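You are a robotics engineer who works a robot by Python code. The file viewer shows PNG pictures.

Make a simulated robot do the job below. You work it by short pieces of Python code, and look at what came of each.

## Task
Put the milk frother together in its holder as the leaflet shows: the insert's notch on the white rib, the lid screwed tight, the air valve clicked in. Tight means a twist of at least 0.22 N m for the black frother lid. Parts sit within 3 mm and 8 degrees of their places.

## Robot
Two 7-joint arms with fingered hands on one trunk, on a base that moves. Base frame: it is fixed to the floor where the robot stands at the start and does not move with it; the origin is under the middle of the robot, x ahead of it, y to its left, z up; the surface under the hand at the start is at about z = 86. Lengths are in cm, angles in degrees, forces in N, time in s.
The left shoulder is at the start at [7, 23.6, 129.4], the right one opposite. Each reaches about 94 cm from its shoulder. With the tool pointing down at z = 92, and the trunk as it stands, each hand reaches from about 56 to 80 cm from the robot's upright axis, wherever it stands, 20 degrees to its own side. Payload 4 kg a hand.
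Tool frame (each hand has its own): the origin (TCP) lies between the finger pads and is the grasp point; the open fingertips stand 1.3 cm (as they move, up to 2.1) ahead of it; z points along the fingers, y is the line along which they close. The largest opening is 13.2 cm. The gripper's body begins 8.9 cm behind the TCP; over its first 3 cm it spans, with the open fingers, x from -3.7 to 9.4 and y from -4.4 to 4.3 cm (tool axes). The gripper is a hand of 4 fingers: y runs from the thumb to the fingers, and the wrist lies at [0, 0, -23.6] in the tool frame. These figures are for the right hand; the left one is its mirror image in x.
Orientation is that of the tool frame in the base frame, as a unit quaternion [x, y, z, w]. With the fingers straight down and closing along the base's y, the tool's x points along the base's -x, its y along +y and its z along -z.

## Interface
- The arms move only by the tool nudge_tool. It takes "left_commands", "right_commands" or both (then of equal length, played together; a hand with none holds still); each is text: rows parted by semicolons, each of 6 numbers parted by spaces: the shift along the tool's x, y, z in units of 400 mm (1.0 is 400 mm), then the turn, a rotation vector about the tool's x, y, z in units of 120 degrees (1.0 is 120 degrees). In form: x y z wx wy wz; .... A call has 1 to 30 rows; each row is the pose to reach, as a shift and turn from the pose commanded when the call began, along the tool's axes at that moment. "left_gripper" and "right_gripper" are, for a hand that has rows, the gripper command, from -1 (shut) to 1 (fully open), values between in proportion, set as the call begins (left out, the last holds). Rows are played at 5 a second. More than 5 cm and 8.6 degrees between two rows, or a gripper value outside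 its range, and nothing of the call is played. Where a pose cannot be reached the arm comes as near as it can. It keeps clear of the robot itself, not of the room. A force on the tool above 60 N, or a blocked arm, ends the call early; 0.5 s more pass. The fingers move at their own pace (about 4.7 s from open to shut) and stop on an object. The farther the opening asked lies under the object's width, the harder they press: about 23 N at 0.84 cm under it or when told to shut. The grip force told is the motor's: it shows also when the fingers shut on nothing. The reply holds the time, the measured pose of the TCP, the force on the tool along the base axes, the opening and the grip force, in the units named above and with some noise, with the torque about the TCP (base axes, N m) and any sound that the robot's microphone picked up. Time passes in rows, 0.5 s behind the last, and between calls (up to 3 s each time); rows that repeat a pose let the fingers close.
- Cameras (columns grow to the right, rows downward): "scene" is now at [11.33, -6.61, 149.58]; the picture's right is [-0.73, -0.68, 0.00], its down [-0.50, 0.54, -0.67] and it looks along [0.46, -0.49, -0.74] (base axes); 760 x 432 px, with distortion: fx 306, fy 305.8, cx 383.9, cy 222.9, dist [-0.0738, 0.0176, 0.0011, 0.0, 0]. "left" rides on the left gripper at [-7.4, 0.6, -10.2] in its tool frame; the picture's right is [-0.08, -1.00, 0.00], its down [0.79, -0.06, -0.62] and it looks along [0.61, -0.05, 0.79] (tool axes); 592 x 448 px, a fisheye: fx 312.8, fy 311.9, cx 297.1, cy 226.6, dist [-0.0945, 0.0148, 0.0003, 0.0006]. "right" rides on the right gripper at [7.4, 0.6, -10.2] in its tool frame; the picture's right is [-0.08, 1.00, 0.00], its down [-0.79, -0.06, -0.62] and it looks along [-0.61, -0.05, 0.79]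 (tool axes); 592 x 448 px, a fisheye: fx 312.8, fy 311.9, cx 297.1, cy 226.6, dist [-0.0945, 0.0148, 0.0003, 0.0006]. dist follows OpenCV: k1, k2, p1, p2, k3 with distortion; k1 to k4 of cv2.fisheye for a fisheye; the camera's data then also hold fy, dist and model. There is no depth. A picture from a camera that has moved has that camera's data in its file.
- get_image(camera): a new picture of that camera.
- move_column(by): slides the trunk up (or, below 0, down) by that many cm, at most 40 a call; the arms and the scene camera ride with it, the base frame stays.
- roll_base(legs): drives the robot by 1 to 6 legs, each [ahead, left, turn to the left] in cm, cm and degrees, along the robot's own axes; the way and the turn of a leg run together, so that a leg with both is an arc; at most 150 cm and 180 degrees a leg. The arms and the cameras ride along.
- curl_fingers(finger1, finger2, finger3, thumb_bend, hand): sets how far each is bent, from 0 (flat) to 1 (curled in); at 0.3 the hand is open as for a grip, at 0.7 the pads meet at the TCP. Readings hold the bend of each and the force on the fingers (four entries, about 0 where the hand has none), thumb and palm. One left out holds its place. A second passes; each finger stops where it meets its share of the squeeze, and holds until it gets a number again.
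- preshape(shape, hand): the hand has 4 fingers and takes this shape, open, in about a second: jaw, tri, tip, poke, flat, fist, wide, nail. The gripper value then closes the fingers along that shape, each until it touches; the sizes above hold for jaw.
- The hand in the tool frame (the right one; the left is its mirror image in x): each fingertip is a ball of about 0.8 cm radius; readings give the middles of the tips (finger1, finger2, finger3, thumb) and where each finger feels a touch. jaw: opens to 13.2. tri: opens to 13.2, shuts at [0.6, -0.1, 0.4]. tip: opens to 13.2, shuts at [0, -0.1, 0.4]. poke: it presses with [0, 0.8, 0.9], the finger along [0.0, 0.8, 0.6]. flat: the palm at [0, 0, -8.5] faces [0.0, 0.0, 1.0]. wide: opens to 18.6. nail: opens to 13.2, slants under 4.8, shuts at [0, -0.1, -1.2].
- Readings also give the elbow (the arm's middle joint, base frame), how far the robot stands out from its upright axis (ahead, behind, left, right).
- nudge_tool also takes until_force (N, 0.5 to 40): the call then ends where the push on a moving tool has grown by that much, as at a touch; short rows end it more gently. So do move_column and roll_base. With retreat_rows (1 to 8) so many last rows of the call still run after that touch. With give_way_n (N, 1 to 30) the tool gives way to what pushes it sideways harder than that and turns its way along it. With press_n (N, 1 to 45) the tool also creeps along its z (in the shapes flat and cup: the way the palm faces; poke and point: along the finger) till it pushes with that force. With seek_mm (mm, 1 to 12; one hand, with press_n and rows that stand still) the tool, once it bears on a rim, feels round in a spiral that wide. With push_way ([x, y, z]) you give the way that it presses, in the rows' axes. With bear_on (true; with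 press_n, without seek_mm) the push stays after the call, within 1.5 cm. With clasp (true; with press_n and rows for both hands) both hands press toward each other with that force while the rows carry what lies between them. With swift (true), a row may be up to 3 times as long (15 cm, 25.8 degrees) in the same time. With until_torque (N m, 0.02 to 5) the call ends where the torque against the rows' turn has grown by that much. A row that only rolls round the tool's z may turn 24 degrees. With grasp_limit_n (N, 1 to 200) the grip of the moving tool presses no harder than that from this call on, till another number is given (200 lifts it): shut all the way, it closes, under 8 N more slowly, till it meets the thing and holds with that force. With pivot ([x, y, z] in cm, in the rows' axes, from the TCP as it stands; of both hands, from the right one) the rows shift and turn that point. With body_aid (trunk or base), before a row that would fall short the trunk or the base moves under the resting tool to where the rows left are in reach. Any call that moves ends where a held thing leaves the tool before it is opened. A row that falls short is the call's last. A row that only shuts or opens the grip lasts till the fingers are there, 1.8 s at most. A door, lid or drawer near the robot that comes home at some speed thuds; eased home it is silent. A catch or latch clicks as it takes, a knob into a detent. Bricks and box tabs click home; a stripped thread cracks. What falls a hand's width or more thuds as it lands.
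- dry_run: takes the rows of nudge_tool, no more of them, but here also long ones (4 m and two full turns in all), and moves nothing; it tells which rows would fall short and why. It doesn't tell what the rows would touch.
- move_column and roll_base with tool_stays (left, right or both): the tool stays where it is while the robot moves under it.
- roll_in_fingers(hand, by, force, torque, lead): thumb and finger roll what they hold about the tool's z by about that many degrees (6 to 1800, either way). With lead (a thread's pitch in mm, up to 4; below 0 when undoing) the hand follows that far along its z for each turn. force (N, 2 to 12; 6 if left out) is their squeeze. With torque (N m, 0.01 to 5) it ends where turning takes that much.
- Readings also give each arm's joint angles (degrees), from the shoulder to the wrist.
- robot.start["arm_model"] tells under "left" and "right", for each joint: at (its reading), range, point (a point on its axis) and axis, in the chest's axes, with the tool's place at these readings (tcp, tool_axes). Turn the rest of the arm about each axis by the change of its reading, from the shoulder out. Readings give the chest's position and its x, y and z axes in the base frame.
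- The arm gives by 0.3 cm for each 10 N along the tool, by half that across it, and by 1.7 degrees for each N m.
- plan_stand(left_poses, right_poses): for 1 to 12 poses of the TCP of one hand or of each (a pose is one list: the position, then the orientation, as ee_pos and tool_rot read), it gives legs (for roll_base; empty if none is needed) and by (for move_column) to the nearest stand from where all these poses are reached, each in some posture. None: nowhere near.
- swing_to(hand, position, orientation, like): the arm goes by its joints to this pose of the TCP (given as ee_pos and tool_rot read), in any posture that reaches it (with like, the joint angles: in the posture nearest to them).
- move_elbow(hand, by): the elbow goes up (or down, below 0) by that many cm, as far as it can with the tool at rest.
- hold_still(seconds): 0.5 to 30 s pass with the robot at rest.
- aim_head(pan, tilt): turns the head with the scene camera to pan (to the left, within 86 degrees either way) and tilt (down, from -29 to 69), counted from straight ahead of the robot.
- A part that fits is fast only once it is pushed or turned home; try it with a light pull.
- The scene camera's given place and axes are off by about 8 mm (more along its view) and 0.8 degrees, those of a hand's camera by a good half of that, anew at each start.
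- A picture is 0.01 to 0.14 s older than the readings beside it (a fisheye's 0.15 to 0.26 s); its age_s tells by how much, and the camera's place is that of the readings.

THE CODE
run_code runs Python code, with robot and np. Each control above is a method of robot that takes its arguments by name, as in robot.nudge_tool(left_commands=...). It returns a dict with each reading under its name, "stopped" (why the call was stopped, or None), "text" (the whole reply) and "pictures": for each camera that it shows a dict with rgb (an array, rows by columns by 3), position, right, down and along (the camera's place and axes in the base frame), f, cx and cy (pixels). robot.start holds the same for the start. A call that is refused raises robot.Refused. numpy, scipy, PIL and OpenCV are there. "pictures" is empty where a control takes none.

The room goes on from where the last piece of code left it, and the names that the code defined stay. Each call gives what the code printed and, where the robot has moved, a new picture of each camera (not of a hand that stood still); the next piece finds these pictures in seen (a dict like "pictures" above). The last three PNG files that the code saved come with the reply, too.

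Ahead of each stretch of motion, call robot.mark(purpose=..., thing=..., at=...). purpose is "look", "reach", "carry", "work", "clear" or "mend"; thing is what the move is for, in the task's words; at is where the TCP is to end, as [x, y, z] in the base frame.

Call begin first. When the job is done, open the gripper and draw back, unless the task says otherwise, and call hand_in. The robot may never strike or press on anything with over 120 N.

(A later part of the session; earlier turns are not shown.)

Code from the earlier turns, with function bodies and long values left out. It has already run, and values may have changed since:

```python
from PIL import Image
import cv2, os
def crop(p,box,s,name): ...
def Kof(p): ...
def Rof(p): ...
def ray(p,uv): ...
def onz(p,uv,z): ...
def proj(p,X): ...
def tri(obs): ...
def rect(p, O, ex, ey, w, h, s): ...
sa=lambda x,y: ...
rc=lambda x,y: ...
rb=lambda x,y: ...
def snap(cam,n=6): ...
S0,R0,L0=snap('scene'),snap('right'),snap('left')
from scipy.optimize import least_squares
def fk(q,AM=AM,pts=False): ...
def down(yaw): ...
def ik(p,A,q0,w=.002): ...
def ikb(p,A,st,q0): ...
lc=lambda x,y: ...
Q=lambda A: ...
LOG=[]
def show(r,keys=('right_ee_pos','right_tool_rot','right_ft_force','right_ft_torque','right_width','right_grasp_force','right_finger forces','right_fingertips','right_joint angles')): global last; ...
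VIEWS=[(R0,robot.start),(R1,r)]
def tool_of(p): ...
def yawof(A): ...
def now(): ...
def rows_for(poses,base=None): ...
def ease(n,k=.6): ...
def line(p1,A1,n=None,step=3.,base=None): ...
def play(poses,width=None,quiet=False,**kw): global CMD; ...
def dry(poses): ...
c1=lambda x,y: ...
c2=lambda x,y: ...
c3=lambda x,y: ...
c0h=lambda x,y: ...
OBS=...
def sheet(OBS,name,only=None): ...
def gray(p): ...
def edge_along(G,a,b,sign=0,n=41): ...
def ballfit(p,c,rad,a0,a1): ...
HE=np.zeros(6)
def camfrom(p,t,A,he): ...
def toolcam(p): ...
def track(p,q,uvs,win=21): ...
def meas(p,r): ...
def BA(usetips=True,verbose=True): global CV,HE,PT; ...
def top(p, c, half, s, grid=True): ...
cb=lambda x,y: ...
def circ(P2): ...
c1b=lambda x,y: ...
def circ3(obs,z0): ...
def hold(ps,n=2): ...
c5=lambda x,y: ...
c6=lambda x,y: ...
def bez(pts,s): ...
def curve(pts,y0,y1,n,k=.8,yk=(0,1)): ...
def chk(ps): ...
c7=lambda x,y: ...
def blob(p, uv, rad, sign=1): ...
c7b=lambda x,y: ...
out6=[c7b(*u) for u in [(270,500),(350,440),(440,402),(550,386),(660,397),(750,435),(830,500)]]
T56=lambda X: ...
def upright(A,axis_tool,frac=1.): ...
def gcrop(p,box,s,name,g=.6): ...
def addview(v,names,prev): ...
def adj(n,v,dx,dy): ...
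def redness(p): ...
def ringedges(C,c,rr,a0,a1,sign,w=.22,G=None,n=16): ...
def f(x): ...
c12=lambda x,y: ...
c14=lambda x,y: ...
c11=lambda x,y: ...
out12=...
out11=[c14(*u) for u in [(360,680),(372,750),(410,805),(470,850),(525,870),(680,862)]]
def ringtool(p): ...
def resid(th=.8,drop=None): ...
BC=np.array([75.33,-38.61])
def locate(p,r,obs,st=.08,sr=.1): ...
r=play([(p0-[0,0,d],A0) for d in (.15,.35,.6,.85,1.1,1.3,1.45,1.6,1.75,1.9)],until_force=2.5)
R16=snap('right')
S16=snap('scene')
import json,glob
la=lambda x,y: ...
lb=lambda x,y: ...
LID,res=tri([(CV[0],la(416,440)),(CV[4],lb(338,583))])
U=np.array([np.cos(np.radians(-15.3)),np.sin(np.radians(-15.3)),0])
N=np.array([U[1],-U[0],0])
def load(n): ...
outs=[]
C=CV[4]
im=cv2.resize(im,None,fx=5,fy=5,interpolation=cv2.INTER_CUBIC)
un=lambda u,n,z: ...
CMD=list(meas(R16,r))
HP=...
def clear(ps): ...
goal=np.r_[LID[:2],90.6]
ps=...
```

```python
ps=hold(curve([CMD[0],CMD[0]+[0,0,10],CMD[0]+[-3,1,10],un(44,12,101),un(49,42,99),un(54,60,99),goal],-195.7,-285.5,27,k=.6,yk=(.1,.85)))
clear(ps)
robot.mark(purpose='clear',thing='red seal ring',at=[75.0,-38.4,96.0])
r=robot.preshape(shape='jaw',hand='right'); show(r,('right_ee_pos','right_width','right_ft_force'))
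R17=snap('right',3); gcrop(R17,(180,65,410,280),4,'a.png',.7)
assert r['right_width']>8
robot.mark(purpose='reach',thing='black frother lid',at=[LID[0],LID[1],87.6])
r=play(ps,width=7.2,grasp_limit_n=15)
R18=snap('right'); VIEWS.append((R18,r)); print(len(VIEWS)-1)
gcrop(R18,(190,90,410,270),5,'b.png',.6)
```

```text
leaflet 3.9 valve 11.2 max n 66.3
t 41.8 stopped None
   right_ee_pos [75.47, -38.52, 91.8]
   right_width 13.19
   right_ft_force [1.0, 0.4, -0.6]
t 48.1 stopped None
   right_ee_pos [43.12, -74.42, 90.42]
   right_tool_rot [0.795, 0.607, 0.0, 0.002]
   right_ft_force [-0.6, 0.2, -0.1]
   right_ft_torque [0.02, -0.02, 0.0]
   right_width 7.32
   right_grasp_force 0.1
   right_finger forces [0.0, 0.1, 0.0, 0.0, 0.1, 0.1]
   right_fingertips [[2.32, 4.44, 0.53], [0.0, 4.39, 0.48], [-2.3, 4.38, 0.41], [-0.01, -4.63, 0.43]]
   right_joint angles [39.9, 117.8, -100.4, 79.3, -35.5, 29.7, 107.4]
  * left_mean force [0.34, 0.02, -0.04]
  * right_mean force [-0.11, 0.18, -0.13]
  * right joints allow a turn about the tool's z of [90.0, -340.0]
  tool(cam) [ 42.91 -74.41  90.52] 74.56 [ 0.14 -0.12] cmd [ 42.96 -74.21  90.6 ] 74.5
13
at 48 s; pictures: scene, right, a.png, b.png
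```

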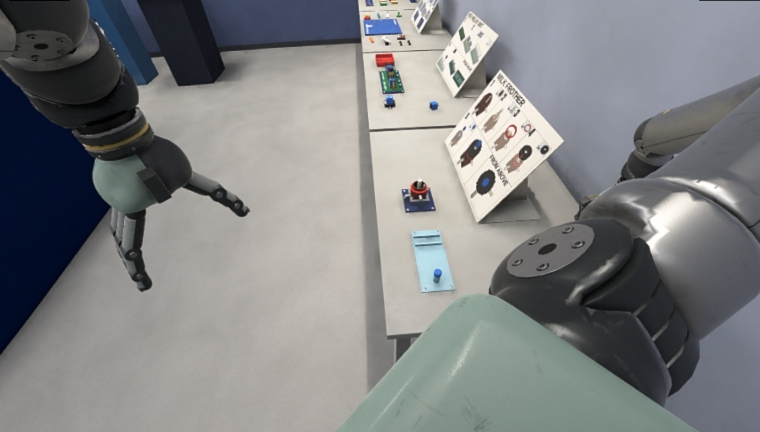

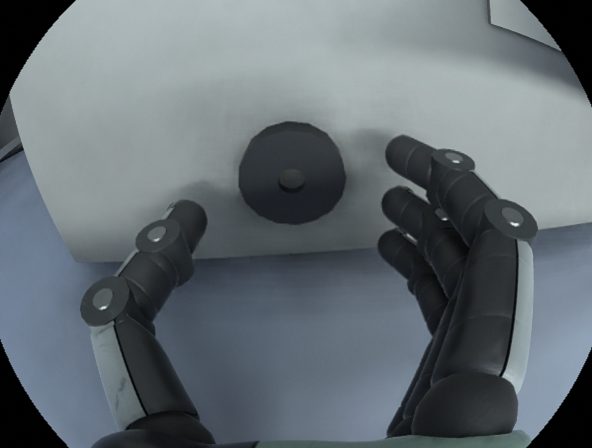

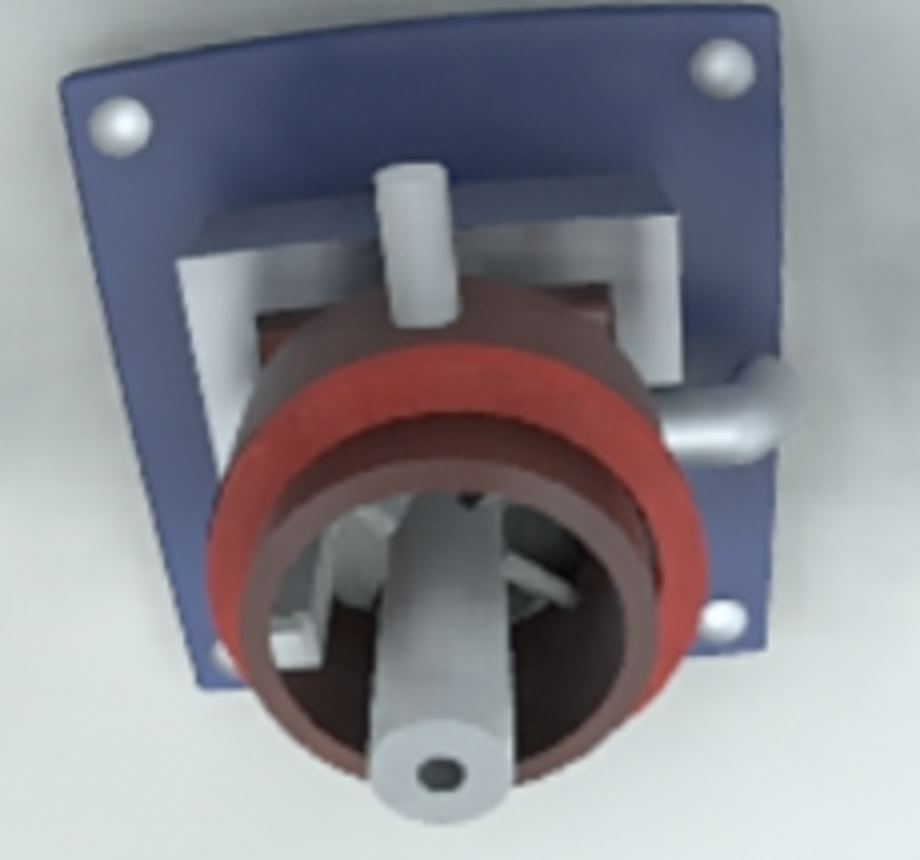

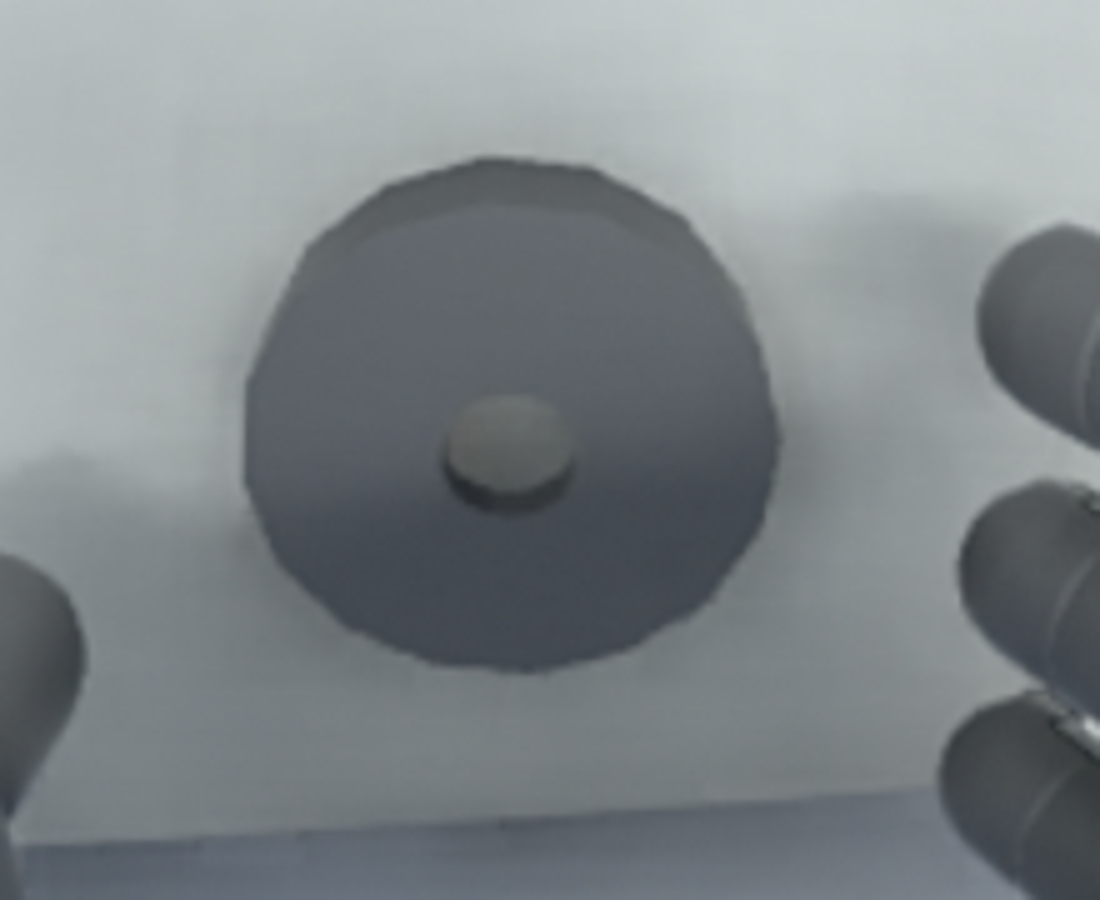

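```python
c18=lambda x,y:(190+x/5-.5,90+y/5-.5)
C18=camfrom(R18,*meas(R18,r),HE)
LID,res=tri([(CV[0],la(416,440)),(CV[4],lb(338,583)),(C18,c18(510,456))]); print(LID,res,C18['t'])
tp=[c18(*u) for u in [(246,385),(245,478),(280,565),(347,628),(435,666),(535,674),(630,650),(710,602),(764,527),(780,438),(490,204),(595,210)]]
bt=[c18(*u) for u in [(308,247),(387,185),(487,155),(594,167),(685,217)]]
x,sd=circ(onz(C18,tp,LID[2])); print(x,sd,'hole',np.linalg.norm(np.subtract(*onz(C18,[c18(441,457),c18(578,453)],LID[2]))))
for z in (85.9,86.1,86.3,86.5): print(z,np.linalg.norm(onz(C18,bt,z)[:,:2]-x[:2],axis=1))
LC=x
```

```text
[ 42.97 -74.27  87.61] [array([-0.2, -0.1]), array([ 0.2, -0.2]), array([-0.7, -0.7])] [ 43.01 -74.42  90.47]
[ 42.99 -74.33   2.56] 0.01824875039688991 hole 1.2741800338179599
85.9 [2.51 2.46 2.45 2.45 2.48]
86.1 [2.53 2.51 2.52 2.51 2.52]
86.3 [2.56 2.56 2.58 2.57 2.56]
86.5 [2.59 2.62 2.65 2.64 2.6 ]
at 48 s; pictures: none, as the robot has not moved
```

```python
CMD=[C18['t'].copy(),C18['A'].copy()]
g=np.array([42.98,-74.3,87.58]);Ag=down(74.5)
r=play(line(g,Ag,n=5),width=6.2,until_force=4)
if not r['stopped']:
    r=play([tuple(CMD)]*5,width=0,grasp_limit_n=15)
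R19=snap('right'); r19=r
gcrop(R19,(190,110,410,290),5,'b.png',.6)
```

```text
t 49.7 stopped None
   right_ee_pos [43.18, -74.14, 87.62]
   right_tool_rot [0.795, 0.607, 0.0, 0.002]
   right_ft_force [0.9, -0.2, -0.2]
   right_ft_torque [0.02, -0.01, 0.04]
   right_width 6.23
   right_grasp_force 0.2
   right_finger forces [0.0, 0.0, 0.1, 0.0, 0.0, 0.0]
   right_fingertips [[2.3, 3.89, 0.49], [-0.07, 3.95, 0.52], [-2.33, 3.93, 0.53], [-0.08, -4.07, 0.49]]
   right_joint angles [42.1, 114.6, -104.7, 77.6, -32.6, 28.4, 108.6]
  * right joints allow a turn about the tool's z of [100.0, -340.0]
  tool(cam) [ 43.   -74.23  87.69] 74.66 [ 0.1  -0.04] cmd [ 42.98 -74.3   87.58] 74.5
t 52.5 stopped None
   right_ee_pos [43.21, -74.16, 87.62]
   right_tool_rot [0.795, 0.607, 0.0, 0.002]
   right_ft_force [0.0, 0.2, 0.6]
   right_ft_torque [-0.02, -0.04, 0.0]
   right_width 3.93
   right_grasp_force 15.1
   right_finger forces [5.3, 5.1, 5.0, 0.1, 14.4, 0.0]
   right_fingertips [[2.33, 1.86, 0.47], [-0.11, 2.99, 0.42], [-2.25, 2.16, 0.51], [-0.04, -3.27, 0.27]]
   right_joint angles [42.1, 114.6, -104.7, 77.5, -32.5, 28.5, 108.6]
  * left_mean force [-0.03, 0.02, -0.07]
  * right_mean force [0.11, 0.0, 0.13]
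  * right_touch [[1.92, 1.45, 0.48], [-0.13, 2.4, 0.53], [-1.92, 1.89, 0.49], [0.08, -2.6, 0.26]]
  * right joints allow a turn about the tool's z of [100.0, -340.0]
  tool(cam) [ 43.03 -74.26  87.7 ] 74.66 [ 0.14 -0.05] cmd [ 42.98 -74.3   87.58] 74.5
at 53 s; pictures: scene, right, b.png
```

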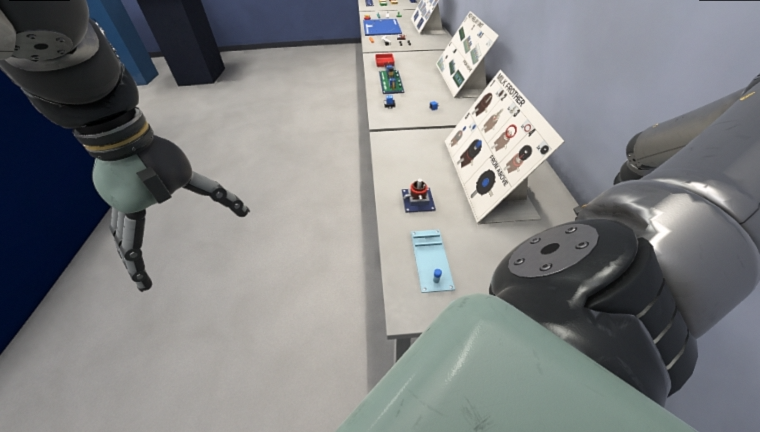

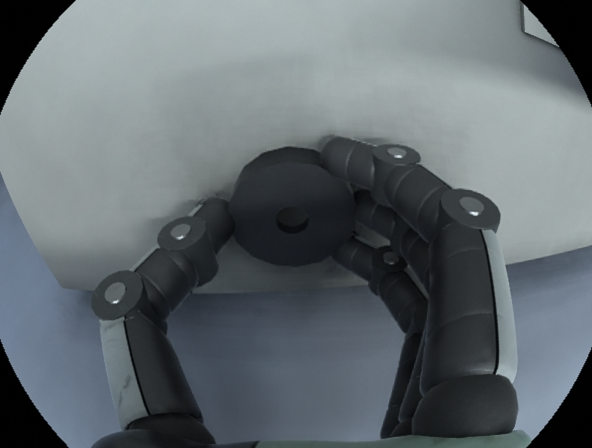

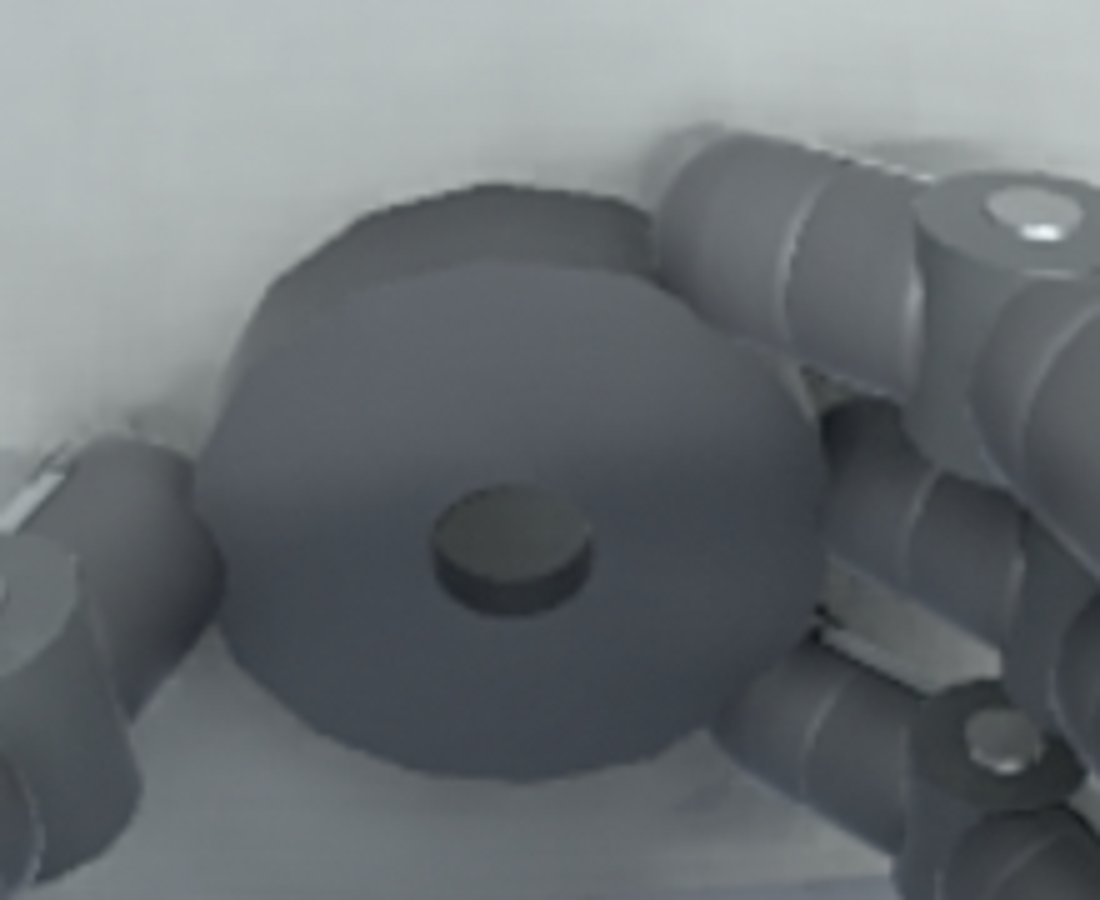

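```python
goal=np.r_[BC,95.1]
ps=hold(curve([CMD[0],CMD[0]+[0,0,8],un(54,57,98),un(48,40,99),un(46,10,101),np.r_[BC,103]+[-2,1,0],np.r_[BC,102],goal],-285.5,18,28,k=.7,yk=(.1,.97)))
clear(ps); chk(ps); print(np.array([p for p,_ in ps[-9:]]))
```

```text
leaflet 3.8 valve 9.3 max n 66.3
max step 4.52 15.55 30
every row is in reach
right fingertips at the last pose, as now bent (base frame): [[78.2, -39.6, 94.7], [76.4, -41.4, 94.7], [73.9, -41.3, 94.7], [74.4, -35.4, 94.9]]
[[ 72.5  -37.58  99.84]
 [ 73.83 -38.    99.11]
 [ 74.64 -38.31  98.27]
 [ 75.07 -38.49  97.38]
 [ 75.26 -38.58  96.51]
 [ 75.32 -38.61  95.72]
 [ 75.33 -38.61  95.1 ]
 [ 75.33 -38.61  95.1 ]
 [ 75.33 -38.61  95.1 ]]
at 53 s; pictures: scene
```

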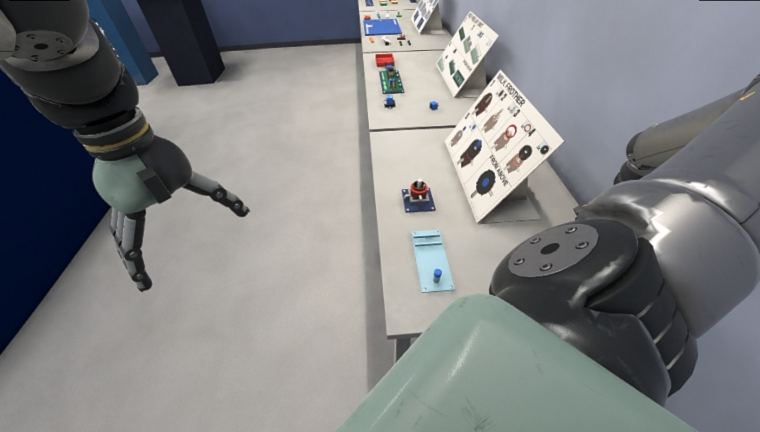

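```python
robot.mark(purpose='carry',thing='black frother lid',at=[BC[0],BC[1],93.2])
r=play(ps,swift=True)
R20=snap('right'); r20=r
gcrop(R20,(190,60,410,290),5,'b.png',.6)
```

```text
t 58.6 stopped None
   right_ee_pos [75.41, -38.38, 95.06]
   right_tool_rot [0.987, 0.159, 0.002, -0.002]
   right_ft_force [-0.4, 0.6, -0.3]
   right_ft_torque [0.01, -0.01, 0.0]
   right_width 3.98
   right_grasp_force 15.4
   right_finger forces [4.9, 5.6, 5.0, 0.0, 14.4, 0.0]
   right_fingertips [[2.33, 1.86, 0.47], [-0.11, 2.99, 0.42], [-2.25, 2.16, 0.51], [-0.04, -3.27, 0.27]]
   right_joint angles [-49.4, 137.4, -12.4, 77.9, -20.0, 39.7, -135.9]
  * left_mean force [-0.31, 0.32, 0.26]
  * right_mean force [0.08, 0.07, 0.13]
  * right_touch [[1.9, 1.48, 0.38], [-0.12, 2.45, 0.54], [-1.77, 1.84, 0.52], [0.09, -2.54, 0.34]]
  * right joints allow a turn about the tool's z of [340.0, -50.0]
  tool(cam) [ 75.4  -38.35  95.26] 18.3 [0.13 0.13] cmd [ 75.33 -38.61  95.1 ] 18.0
at 59 s; pictures: scene, right, b.png
```

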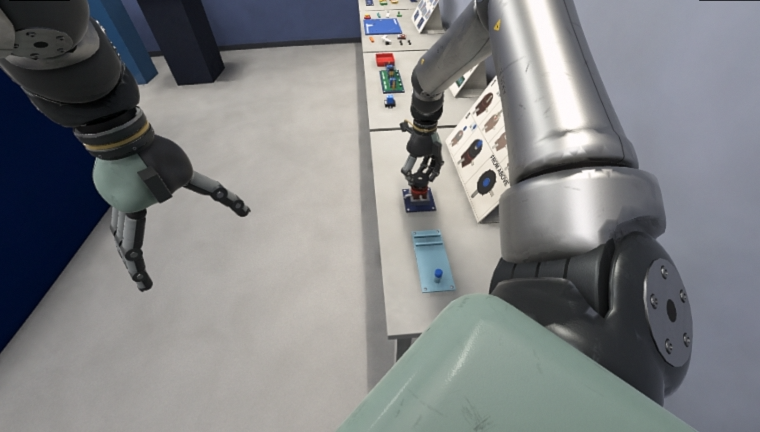

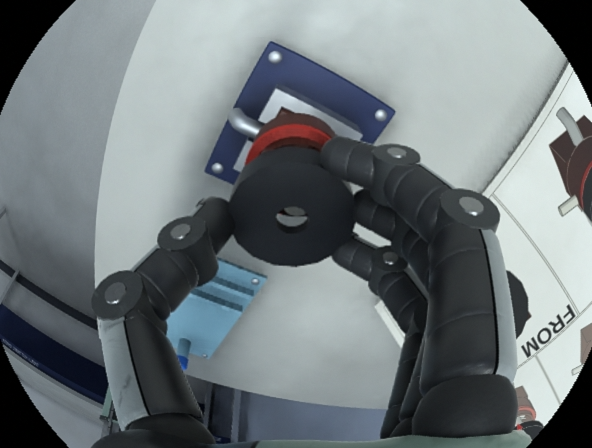

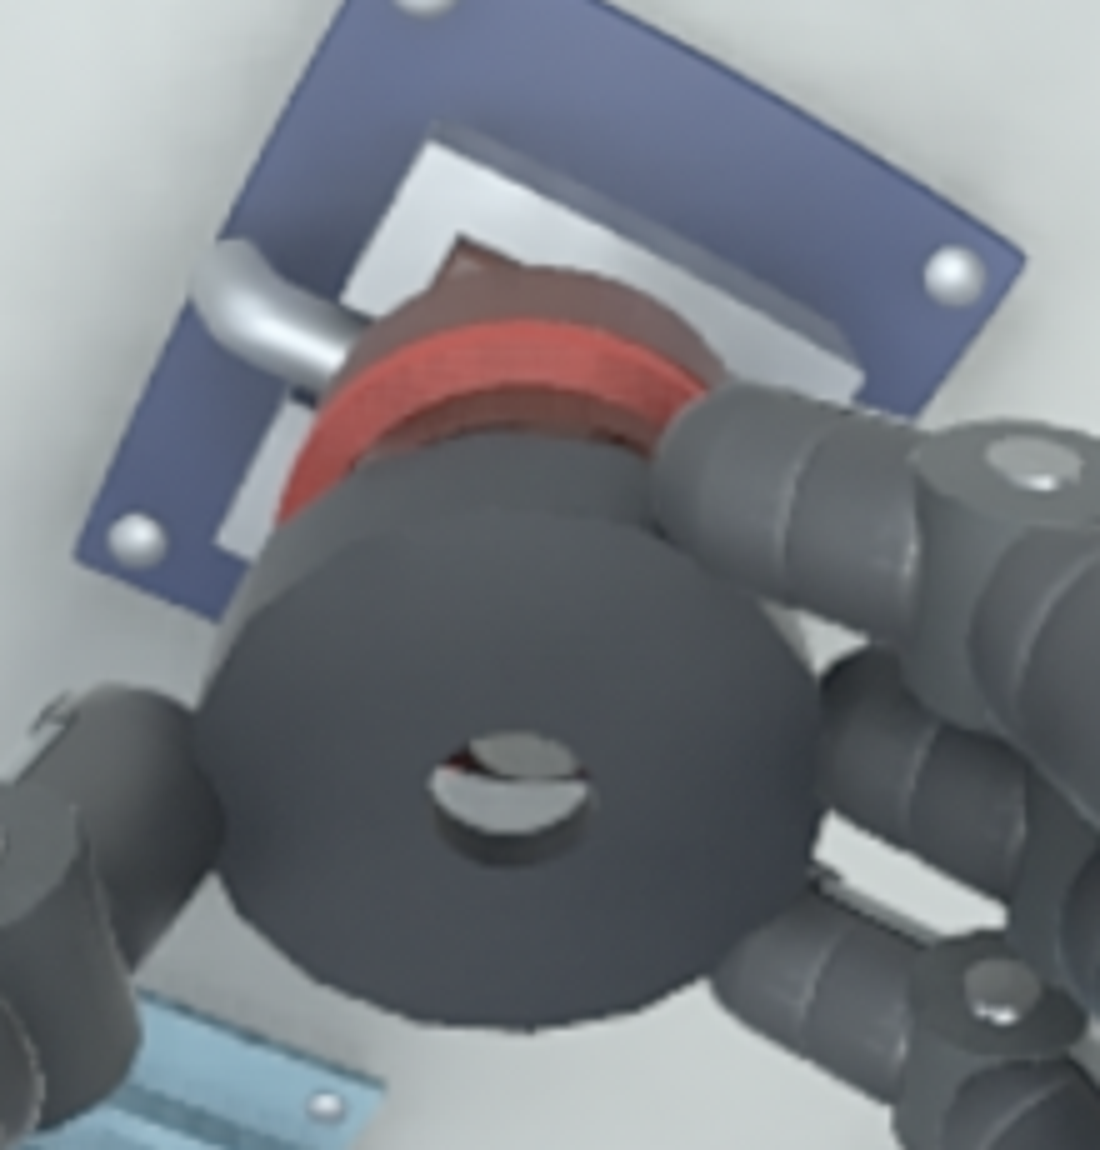

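```python
c20=lambda x,y:(190+x/5-.5,60+y/5-.5)
VIEWS.append((R20,r20)); v=len(VIEWS)-1; print(v)
OBS['hc'][v]=c20(954,275);OBS['hb'][v]=c20(137,540);OBS['hd'][v]=blob(R20,(274.5,57),6,-1);OBS['tc'][v]=c20(326,1106);OBS['cc'][v]=c20(389,1086);OBS['fc'][v]=c20(868,376)
OBS['lid']={0:la(416,440),4:lb(338,583),13:c18(510,456)}
r17=[q for q in LOG if q.get('t')==41.8][0]; VIEWS.append((R17,r17)); c17=lambda x,y:(180+x/4-.5,65+y/4-.5)
OBS['ha'][15]=c17(121,126);OBS['hb'][15]=c17(723,68);OBS['hd'][15]=c17(721,622);OBS['hole'][15]=c17(440,774);OBS['fa'][15]=c17(176,259);OBS['rib1'][15]=c17(321,668)
sheet(OBS,'a.png',only=[14,15])
BA(verbose=False); resid()
HC=np.mean([PT[n] for n in ('ha','hb','hc','hd')],0); print(HC,PT['hole'])
out15=[c17(*u) for u in [(238,630),(262,700),(310,752),(365,778),(520,782),(590,752),(640,695),(657,625),(635,550),(560,480),(450,457),(340,482),(265,550)]]
print('rim outer',*circ3([(CV[12],out12),(CV[11],out11),(CV[6],out6),(CV[15],out15)],92.3))
xo,_=circ3([(CV[12],out12),(CV[11],out11),(CV[6],out6),(CV[15],out15)],92.3)
def zat(C,uvs,c,rr):
    return np.array([least_squares(lambda z:np.linalg.norm(onz(C,uv,z[0])[:2]-c)-rr,[91.5]).x[0] for uv in uvs])
print('shoulder z',zat(CV[12],[c11(400,180),c11(330,190),c11(480,190)],xo[:2],2.0),zat(CV[8],[(225+560/8-.5,120+221/8-.5)],xo[:2],2.0))
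print('ring top z (inner edge)',zat(CV[15],[c17(450,411)],xo[:2],2.04),zat(CV[14],[c20(520,384)],xo[:2],2.04))
print('ring bottom z (outer)',zat(CV[15],[c17(450,343)],xo[:2],2.5),zat(CV[14],[c20(520,319)],xo[:2],2.5))
ct=toolcam(R20)
tp=[c20(*u) for u in [(193,740),(236,905),(318,980),(418,1022),(532,1031),(640,1008),(822,700),(487,511),(620,520)]]
bt=[c20(*u) for u in [(360,465),(485,431),(617,445),(268,538)]]
for z in (-.15,-.05,.05,.15):
    x,sd=circ(onz(ct,tp,z)); print(z,x,round(sd,3),onz(ct,c20(512,799),z),np.linalg.norm(onz(ct,bt,z+1.4)[:,:2]-x[:2],axis=1))
print(CV[14]['t'],CV[14]['A'][:2,2]*57.3)
```

```text
14
HE [-0.16 -0.01  0.4   0.01  0.61  0.25] sd [0.03 0.02 0.05 0.08 0.08 0.07] cost 162.2 dof 183
[ 75.35 -38.55  86.75] [ 75.31 -38.59  94.05]
rim outer [ 75.39 -38.57  92.18   2.01] 0.64
shoulder z [91.02 91.07 90.88] [91.1]
ring top z (inner edge) [91.37] [91.64]
ring bottom z (outer) [90.85] [91.08]
-0.15 [ 0.05 -0.04  2.51] 0.016 [ 0.08 -0.03 -0.15] [2.52 2.52 2.53 2.52]
-0.05 [-0.02 -0.05  2.54] 0.017 [ 0.01 -0.04 -0.05] [2.55 2.55 2.56 2.55]
0.05 [-0.09 -0.05  2.56] 0.017 [-0.07 -0.05  0.05] [2.59 2.58 2.59 2.58]
0.15 [-0.17 -0.06  2.59] 0.017 [-0.14 -0.05  0.15] [2.62 2.62 2.62 2.61]
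[ 75.32 -38.44  95.18] [0.03 0.18]
at 59 s; pictures: a.png
```

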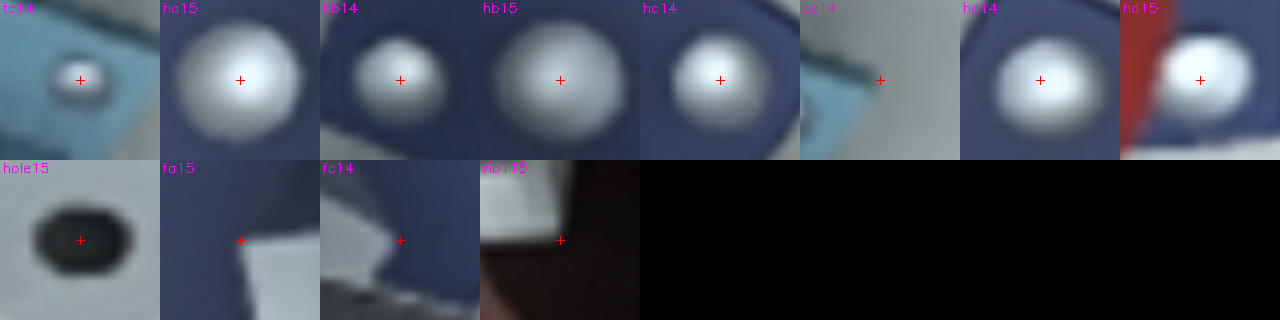

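```python
adj('hd',14,1.1,.9);adj('fc',14,-.6,0);adj('hole',15,.25,0)
BA(verbose=False)
xo,_=circ3([(CV[12],out12),(CV[11],out11),(CV[6],out6),(CV[15],out15)],92.3); print(xo,PT['hole'],CV[14]['t'])
LT=np.array([-.04,-.05,.02]); AX=(xo[:2]+2*PT['hole'][:2])/3
CMD=[CV[14]['t'].copy(),CV[14]['A'].copy()]
Ag=down(44)
r=play(hold(line(np.r_[AX,94.62]-Ag@LT,Ag,n=5),2))
R21=snap('right'); r21=r
gcrop(R21,(190,40,410,270),5,'b.png',.6)
```

```text
HE [-0.17 -0.01  0.39  0.04  0.62  0.26] sd [0.03 0.02 0.05 0.08 0.08 0.07] cost 154.3 dof 183
[ 75.38 -38.58  92.19   2.01] [ 75.31 -38.6   94.05] [ 75.34 -38.43  95.21]
t 60.1 stopped None
   right_ee_pos [75.45, -38.73, 94.66]
   right_tool_rot [0.928, 0.374, 0.0, 0.0]
   right_ft_force [0.1, -0.6, 0.4]
   right_ft_torque [0.0, -0.01, 0.03]
   right_width 3.98
   right_grasp_force 14.6
   right_finger forces [4.8, 5.5, 5.0, 0.0, 14.5, 0.1]
   right_fingertips [[2.33, 1.86, 0.47], [-0.11, 2.99, 0.42], [-2.25, 2.16, 0.51], [-0.04, -3.27, 0.27]]
   right_joint angles [-51.6, 140.7, -17.7, 77.6, -10.5, 40.7, -155.4]
  * left_mean force [-0.17, 0.13, 0.26]
  * right_mean force [-0.42, 0.3, 0.46]
  * right_touch [[1.86, 1.44, 0.5], [-0.08, 2.35, 0.48], [-1.84, 1.91, 0.53], [0.08, -2.64, 0.4]]
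  * right joints allow a turn about the tool's z of [360.0, -30.0]
  tool(cam) [ 75.55 -38.64  94.74] 43.89 [-0.03 -0.2 ] cmd [ 75.4  -38.6   94.64] 44.0
at 60 s; pictures: scene, right, b.png
```

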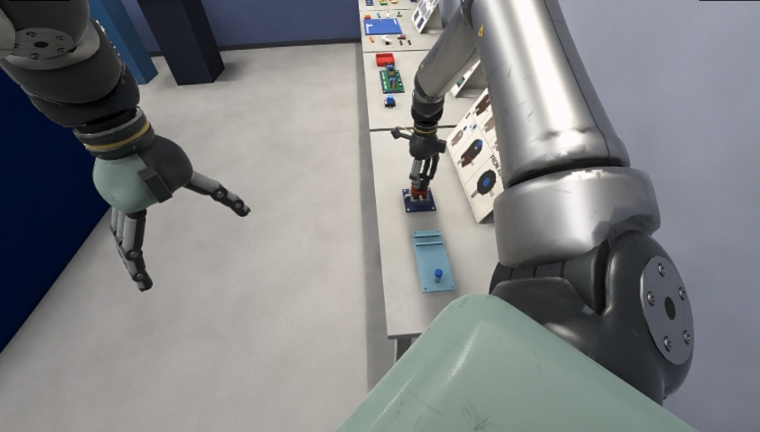

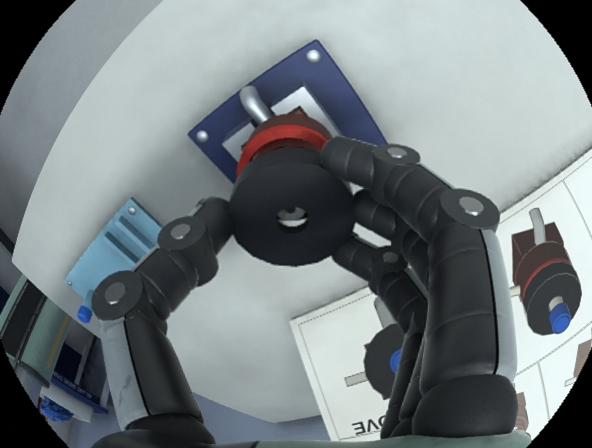

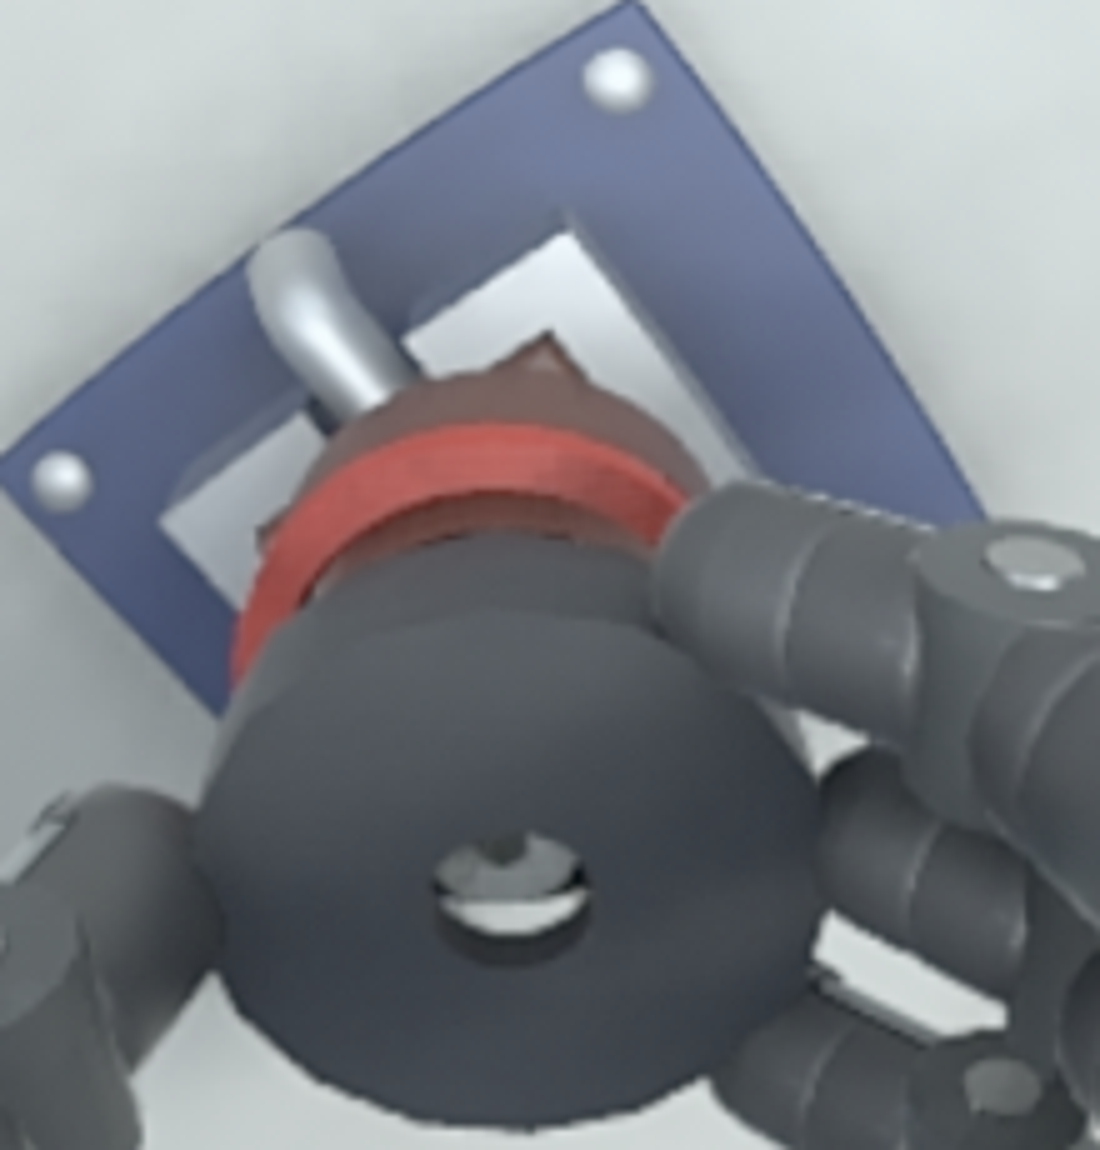

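```python
c21=lambda x,y:(190+x/5-.5,40+y/5-.5)
C21=locate(R21,r21,{'hd':c21(618,79),'hb':c21(62,481),'hole':c21(503,843),'td':(131.8,210.3)})
cur=C21['t']+C21['A']@LT; print('lid',cur,'axis',AX)
d=np.r_[AX-cur[:2],0]; print(d)
assert np.linalg.norm(d)<.25
p0=CMD[0]+d;A0=CMD[1]
r=play([(p0-[0,0,z],A0) for z in (0,.15,.35,.6,.85,1.05,1.25,1.45,1.6,1.75,1.9,2.05)],until_force=4)
R22=snap('right'); r22=r
gcrop(R22,(190,40,410,270),5,'b.png',.6)
print([l for l in r['text'].split('\n') if 'sound' in l or 'heard' in l])
```

```text
locate [-0.13 -0.02  0.03 -0.02 -0.02 -0.06] max res px 0.15463384352624132
lid [ 75.3 -38.7  94.7] axis [ 75.34 -38.59]
[0.04 0.11 0.  ]
t 62.4 stopped stopped in row 9 (right hand): the force on the tool changed by as much as was asked; the commanded pose now lies on the row's line, as far along as the tool got
   right_ee_pos [75.64, -38.54, 93.47]
   right_tool_rot [0.928, 0.373, 0.0, 0.0]
   right_ft_force [0.5, 1.7, 1.3]
   right_ft_torque [-0.02, -0.01, 0.01]
   right_width 3.98
   right_grasp_force 14.9
   right_finger forces [5.3, 5.5, 5.4, 0.0, 15.2, 0.0]
   right_fingertips [[2.33, 1.86, 0.47], [-0.11, 2.99, 0.42], [-2.25, 2.16, 0.51], [-0.04, -3.27, 0.27]]
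   right_joint angles [-53.3, 140.3, -16.8, 76.9, -10.0, 40.1, -155.0]
  * right_touch [[1.84, 1.49, 0.44], [-0.15, 2.45, 0.56], [-1.82, 1.9, 0.55], [0.1, -2.61, 0.29]]
  * right joints allow a turn about the tool's z of [360.0, -30.0]
  * stopped in row 9 (right hand) the force on the tool changed by as much as was asked; the commanded pose now lies on the row's line, as far along as the tool got
  tool(cam) [ 75.52 -38.58  93.68] 43.82 [ 0.   -0.11] cmd [ 75.43 -38.49  92.59] 44.0
[]
at 62 s; pictures: scene, right, b.png
```

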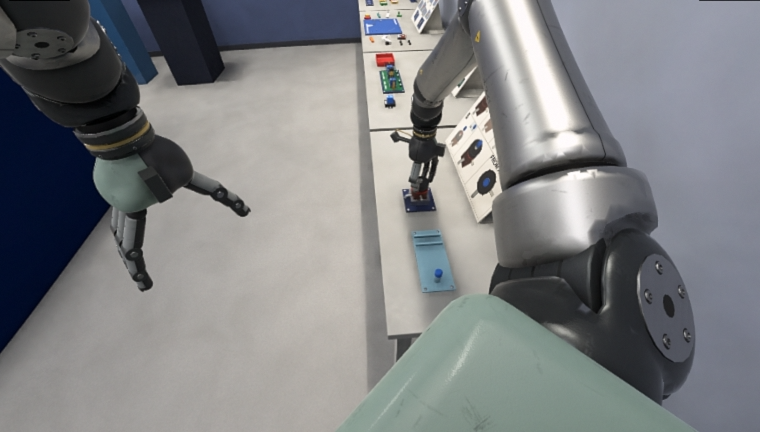

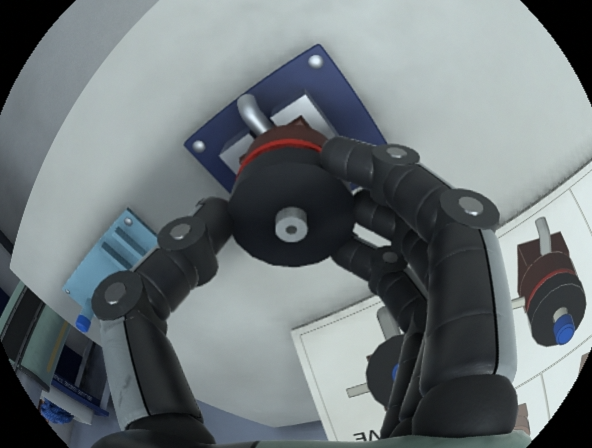

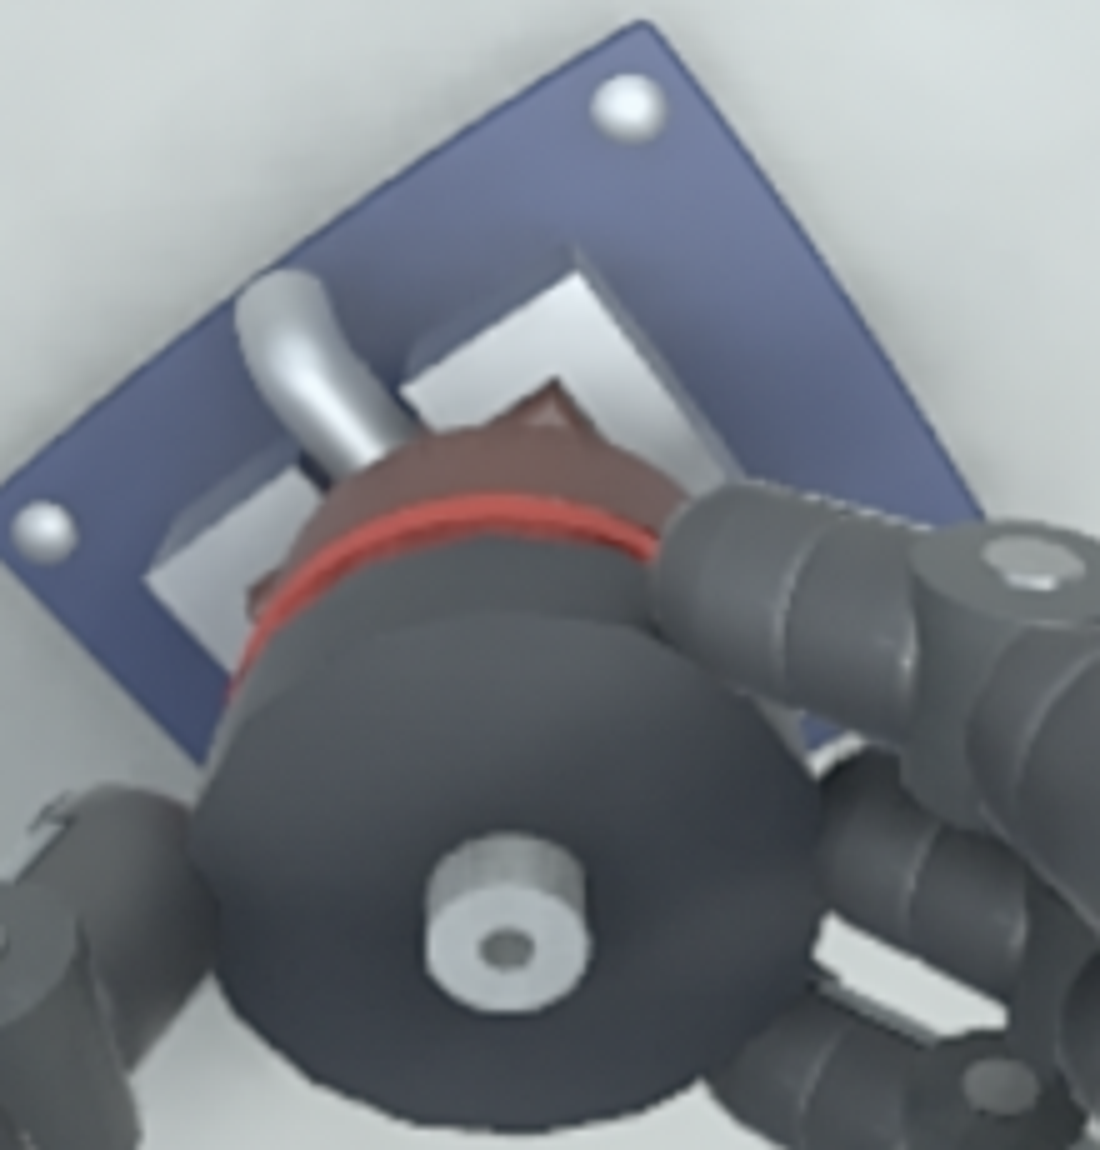

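```python
C22=locate(R22,r22,{'hd':c21(629,108),'hb':c21(45,532),'hole':c21(506,949),'td':(128,221)})
print(C22['t'],C22['A'][:2,2]*57.3,'axis in tool',C22['A'].T@(np.r_[AX,93.5]-C22['t']),C22['A'].T@(np.r_[xo[:2],93.5]-C22['t']))
piv=C22['A'].T@(np.r_[AX,93.5]-C22['t']); piv[2]=0
robot.mark(purpose='work',thing='black frother lid',at=[AX[0],AX[1],93.0])
def roll(angs): return '; '.join('0 0 0 0 0 %.5f'%(a/120) for a in angs)
angs=np.r_[6,np.linspace(17,350,28)]
try:
    r=robot.nudge_tool(right_commands=roll(angs),pivot=[float(piv[0]),float(piv[1]),0],press_n=4,until_torque=0.13,grasp_limit_n=12)
    show(r)
except robot.Refused as e: print('refused',e)
R23=snap('right'); r23=r; print(tool_of(R23)[0],yawof(tool_of(R23)[1]))
gcrop(R23,(190,40,410,270),5,'b.png',.6)
```

```text
locate [-0.06  0.02  0.04  0.04  0.02 -0.03] max res px 0.19765882730271755
[ 75.51 -38.54  93.62] [-0.02 -0.01] axis in tool [-0.16 -0.09  0.12] [-0.12 -0.06  0.12]
t 68.6 stopped None
   right_ee_pos [75.56, -38.6, 93.31]
   right_tool_rot [0.891, 0.454, 0.002, 0.0]
   right_ft_force [1.3, 1.2, 3.0]
   right_ft_torque [-0.06, -0.03, -0.01]
   right_width 3.95
   right_grasp_force 12.2
   right_finger forces [5.8, 4.6, 4.1, 0.0, 11.8, 0.1]
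   right_fingertips [[2.33, 1.86, 0.47], [-0.11, 2.99, 0.42], [-2.31, 2.19, 0.64], [-0.04, -3.27, 0.27]]
   right_joint angles [-66.8, 116.5, 39.8, 66.5, -66.2, 20.4, 156.2]
  * right_touch [[1.9, 1.48, 0.45], [-0.16, 2.37, 0.54], [-1.85, 1.78, 0.56], [0.06, -2.74, 0.29]]
  * right joints allow a turn about the tool's z of [10.0, -360.0]
[ 75.34 -38.55  93.46] 54.004293998726034
at 69 s; pictures: scene, right, b.png
```

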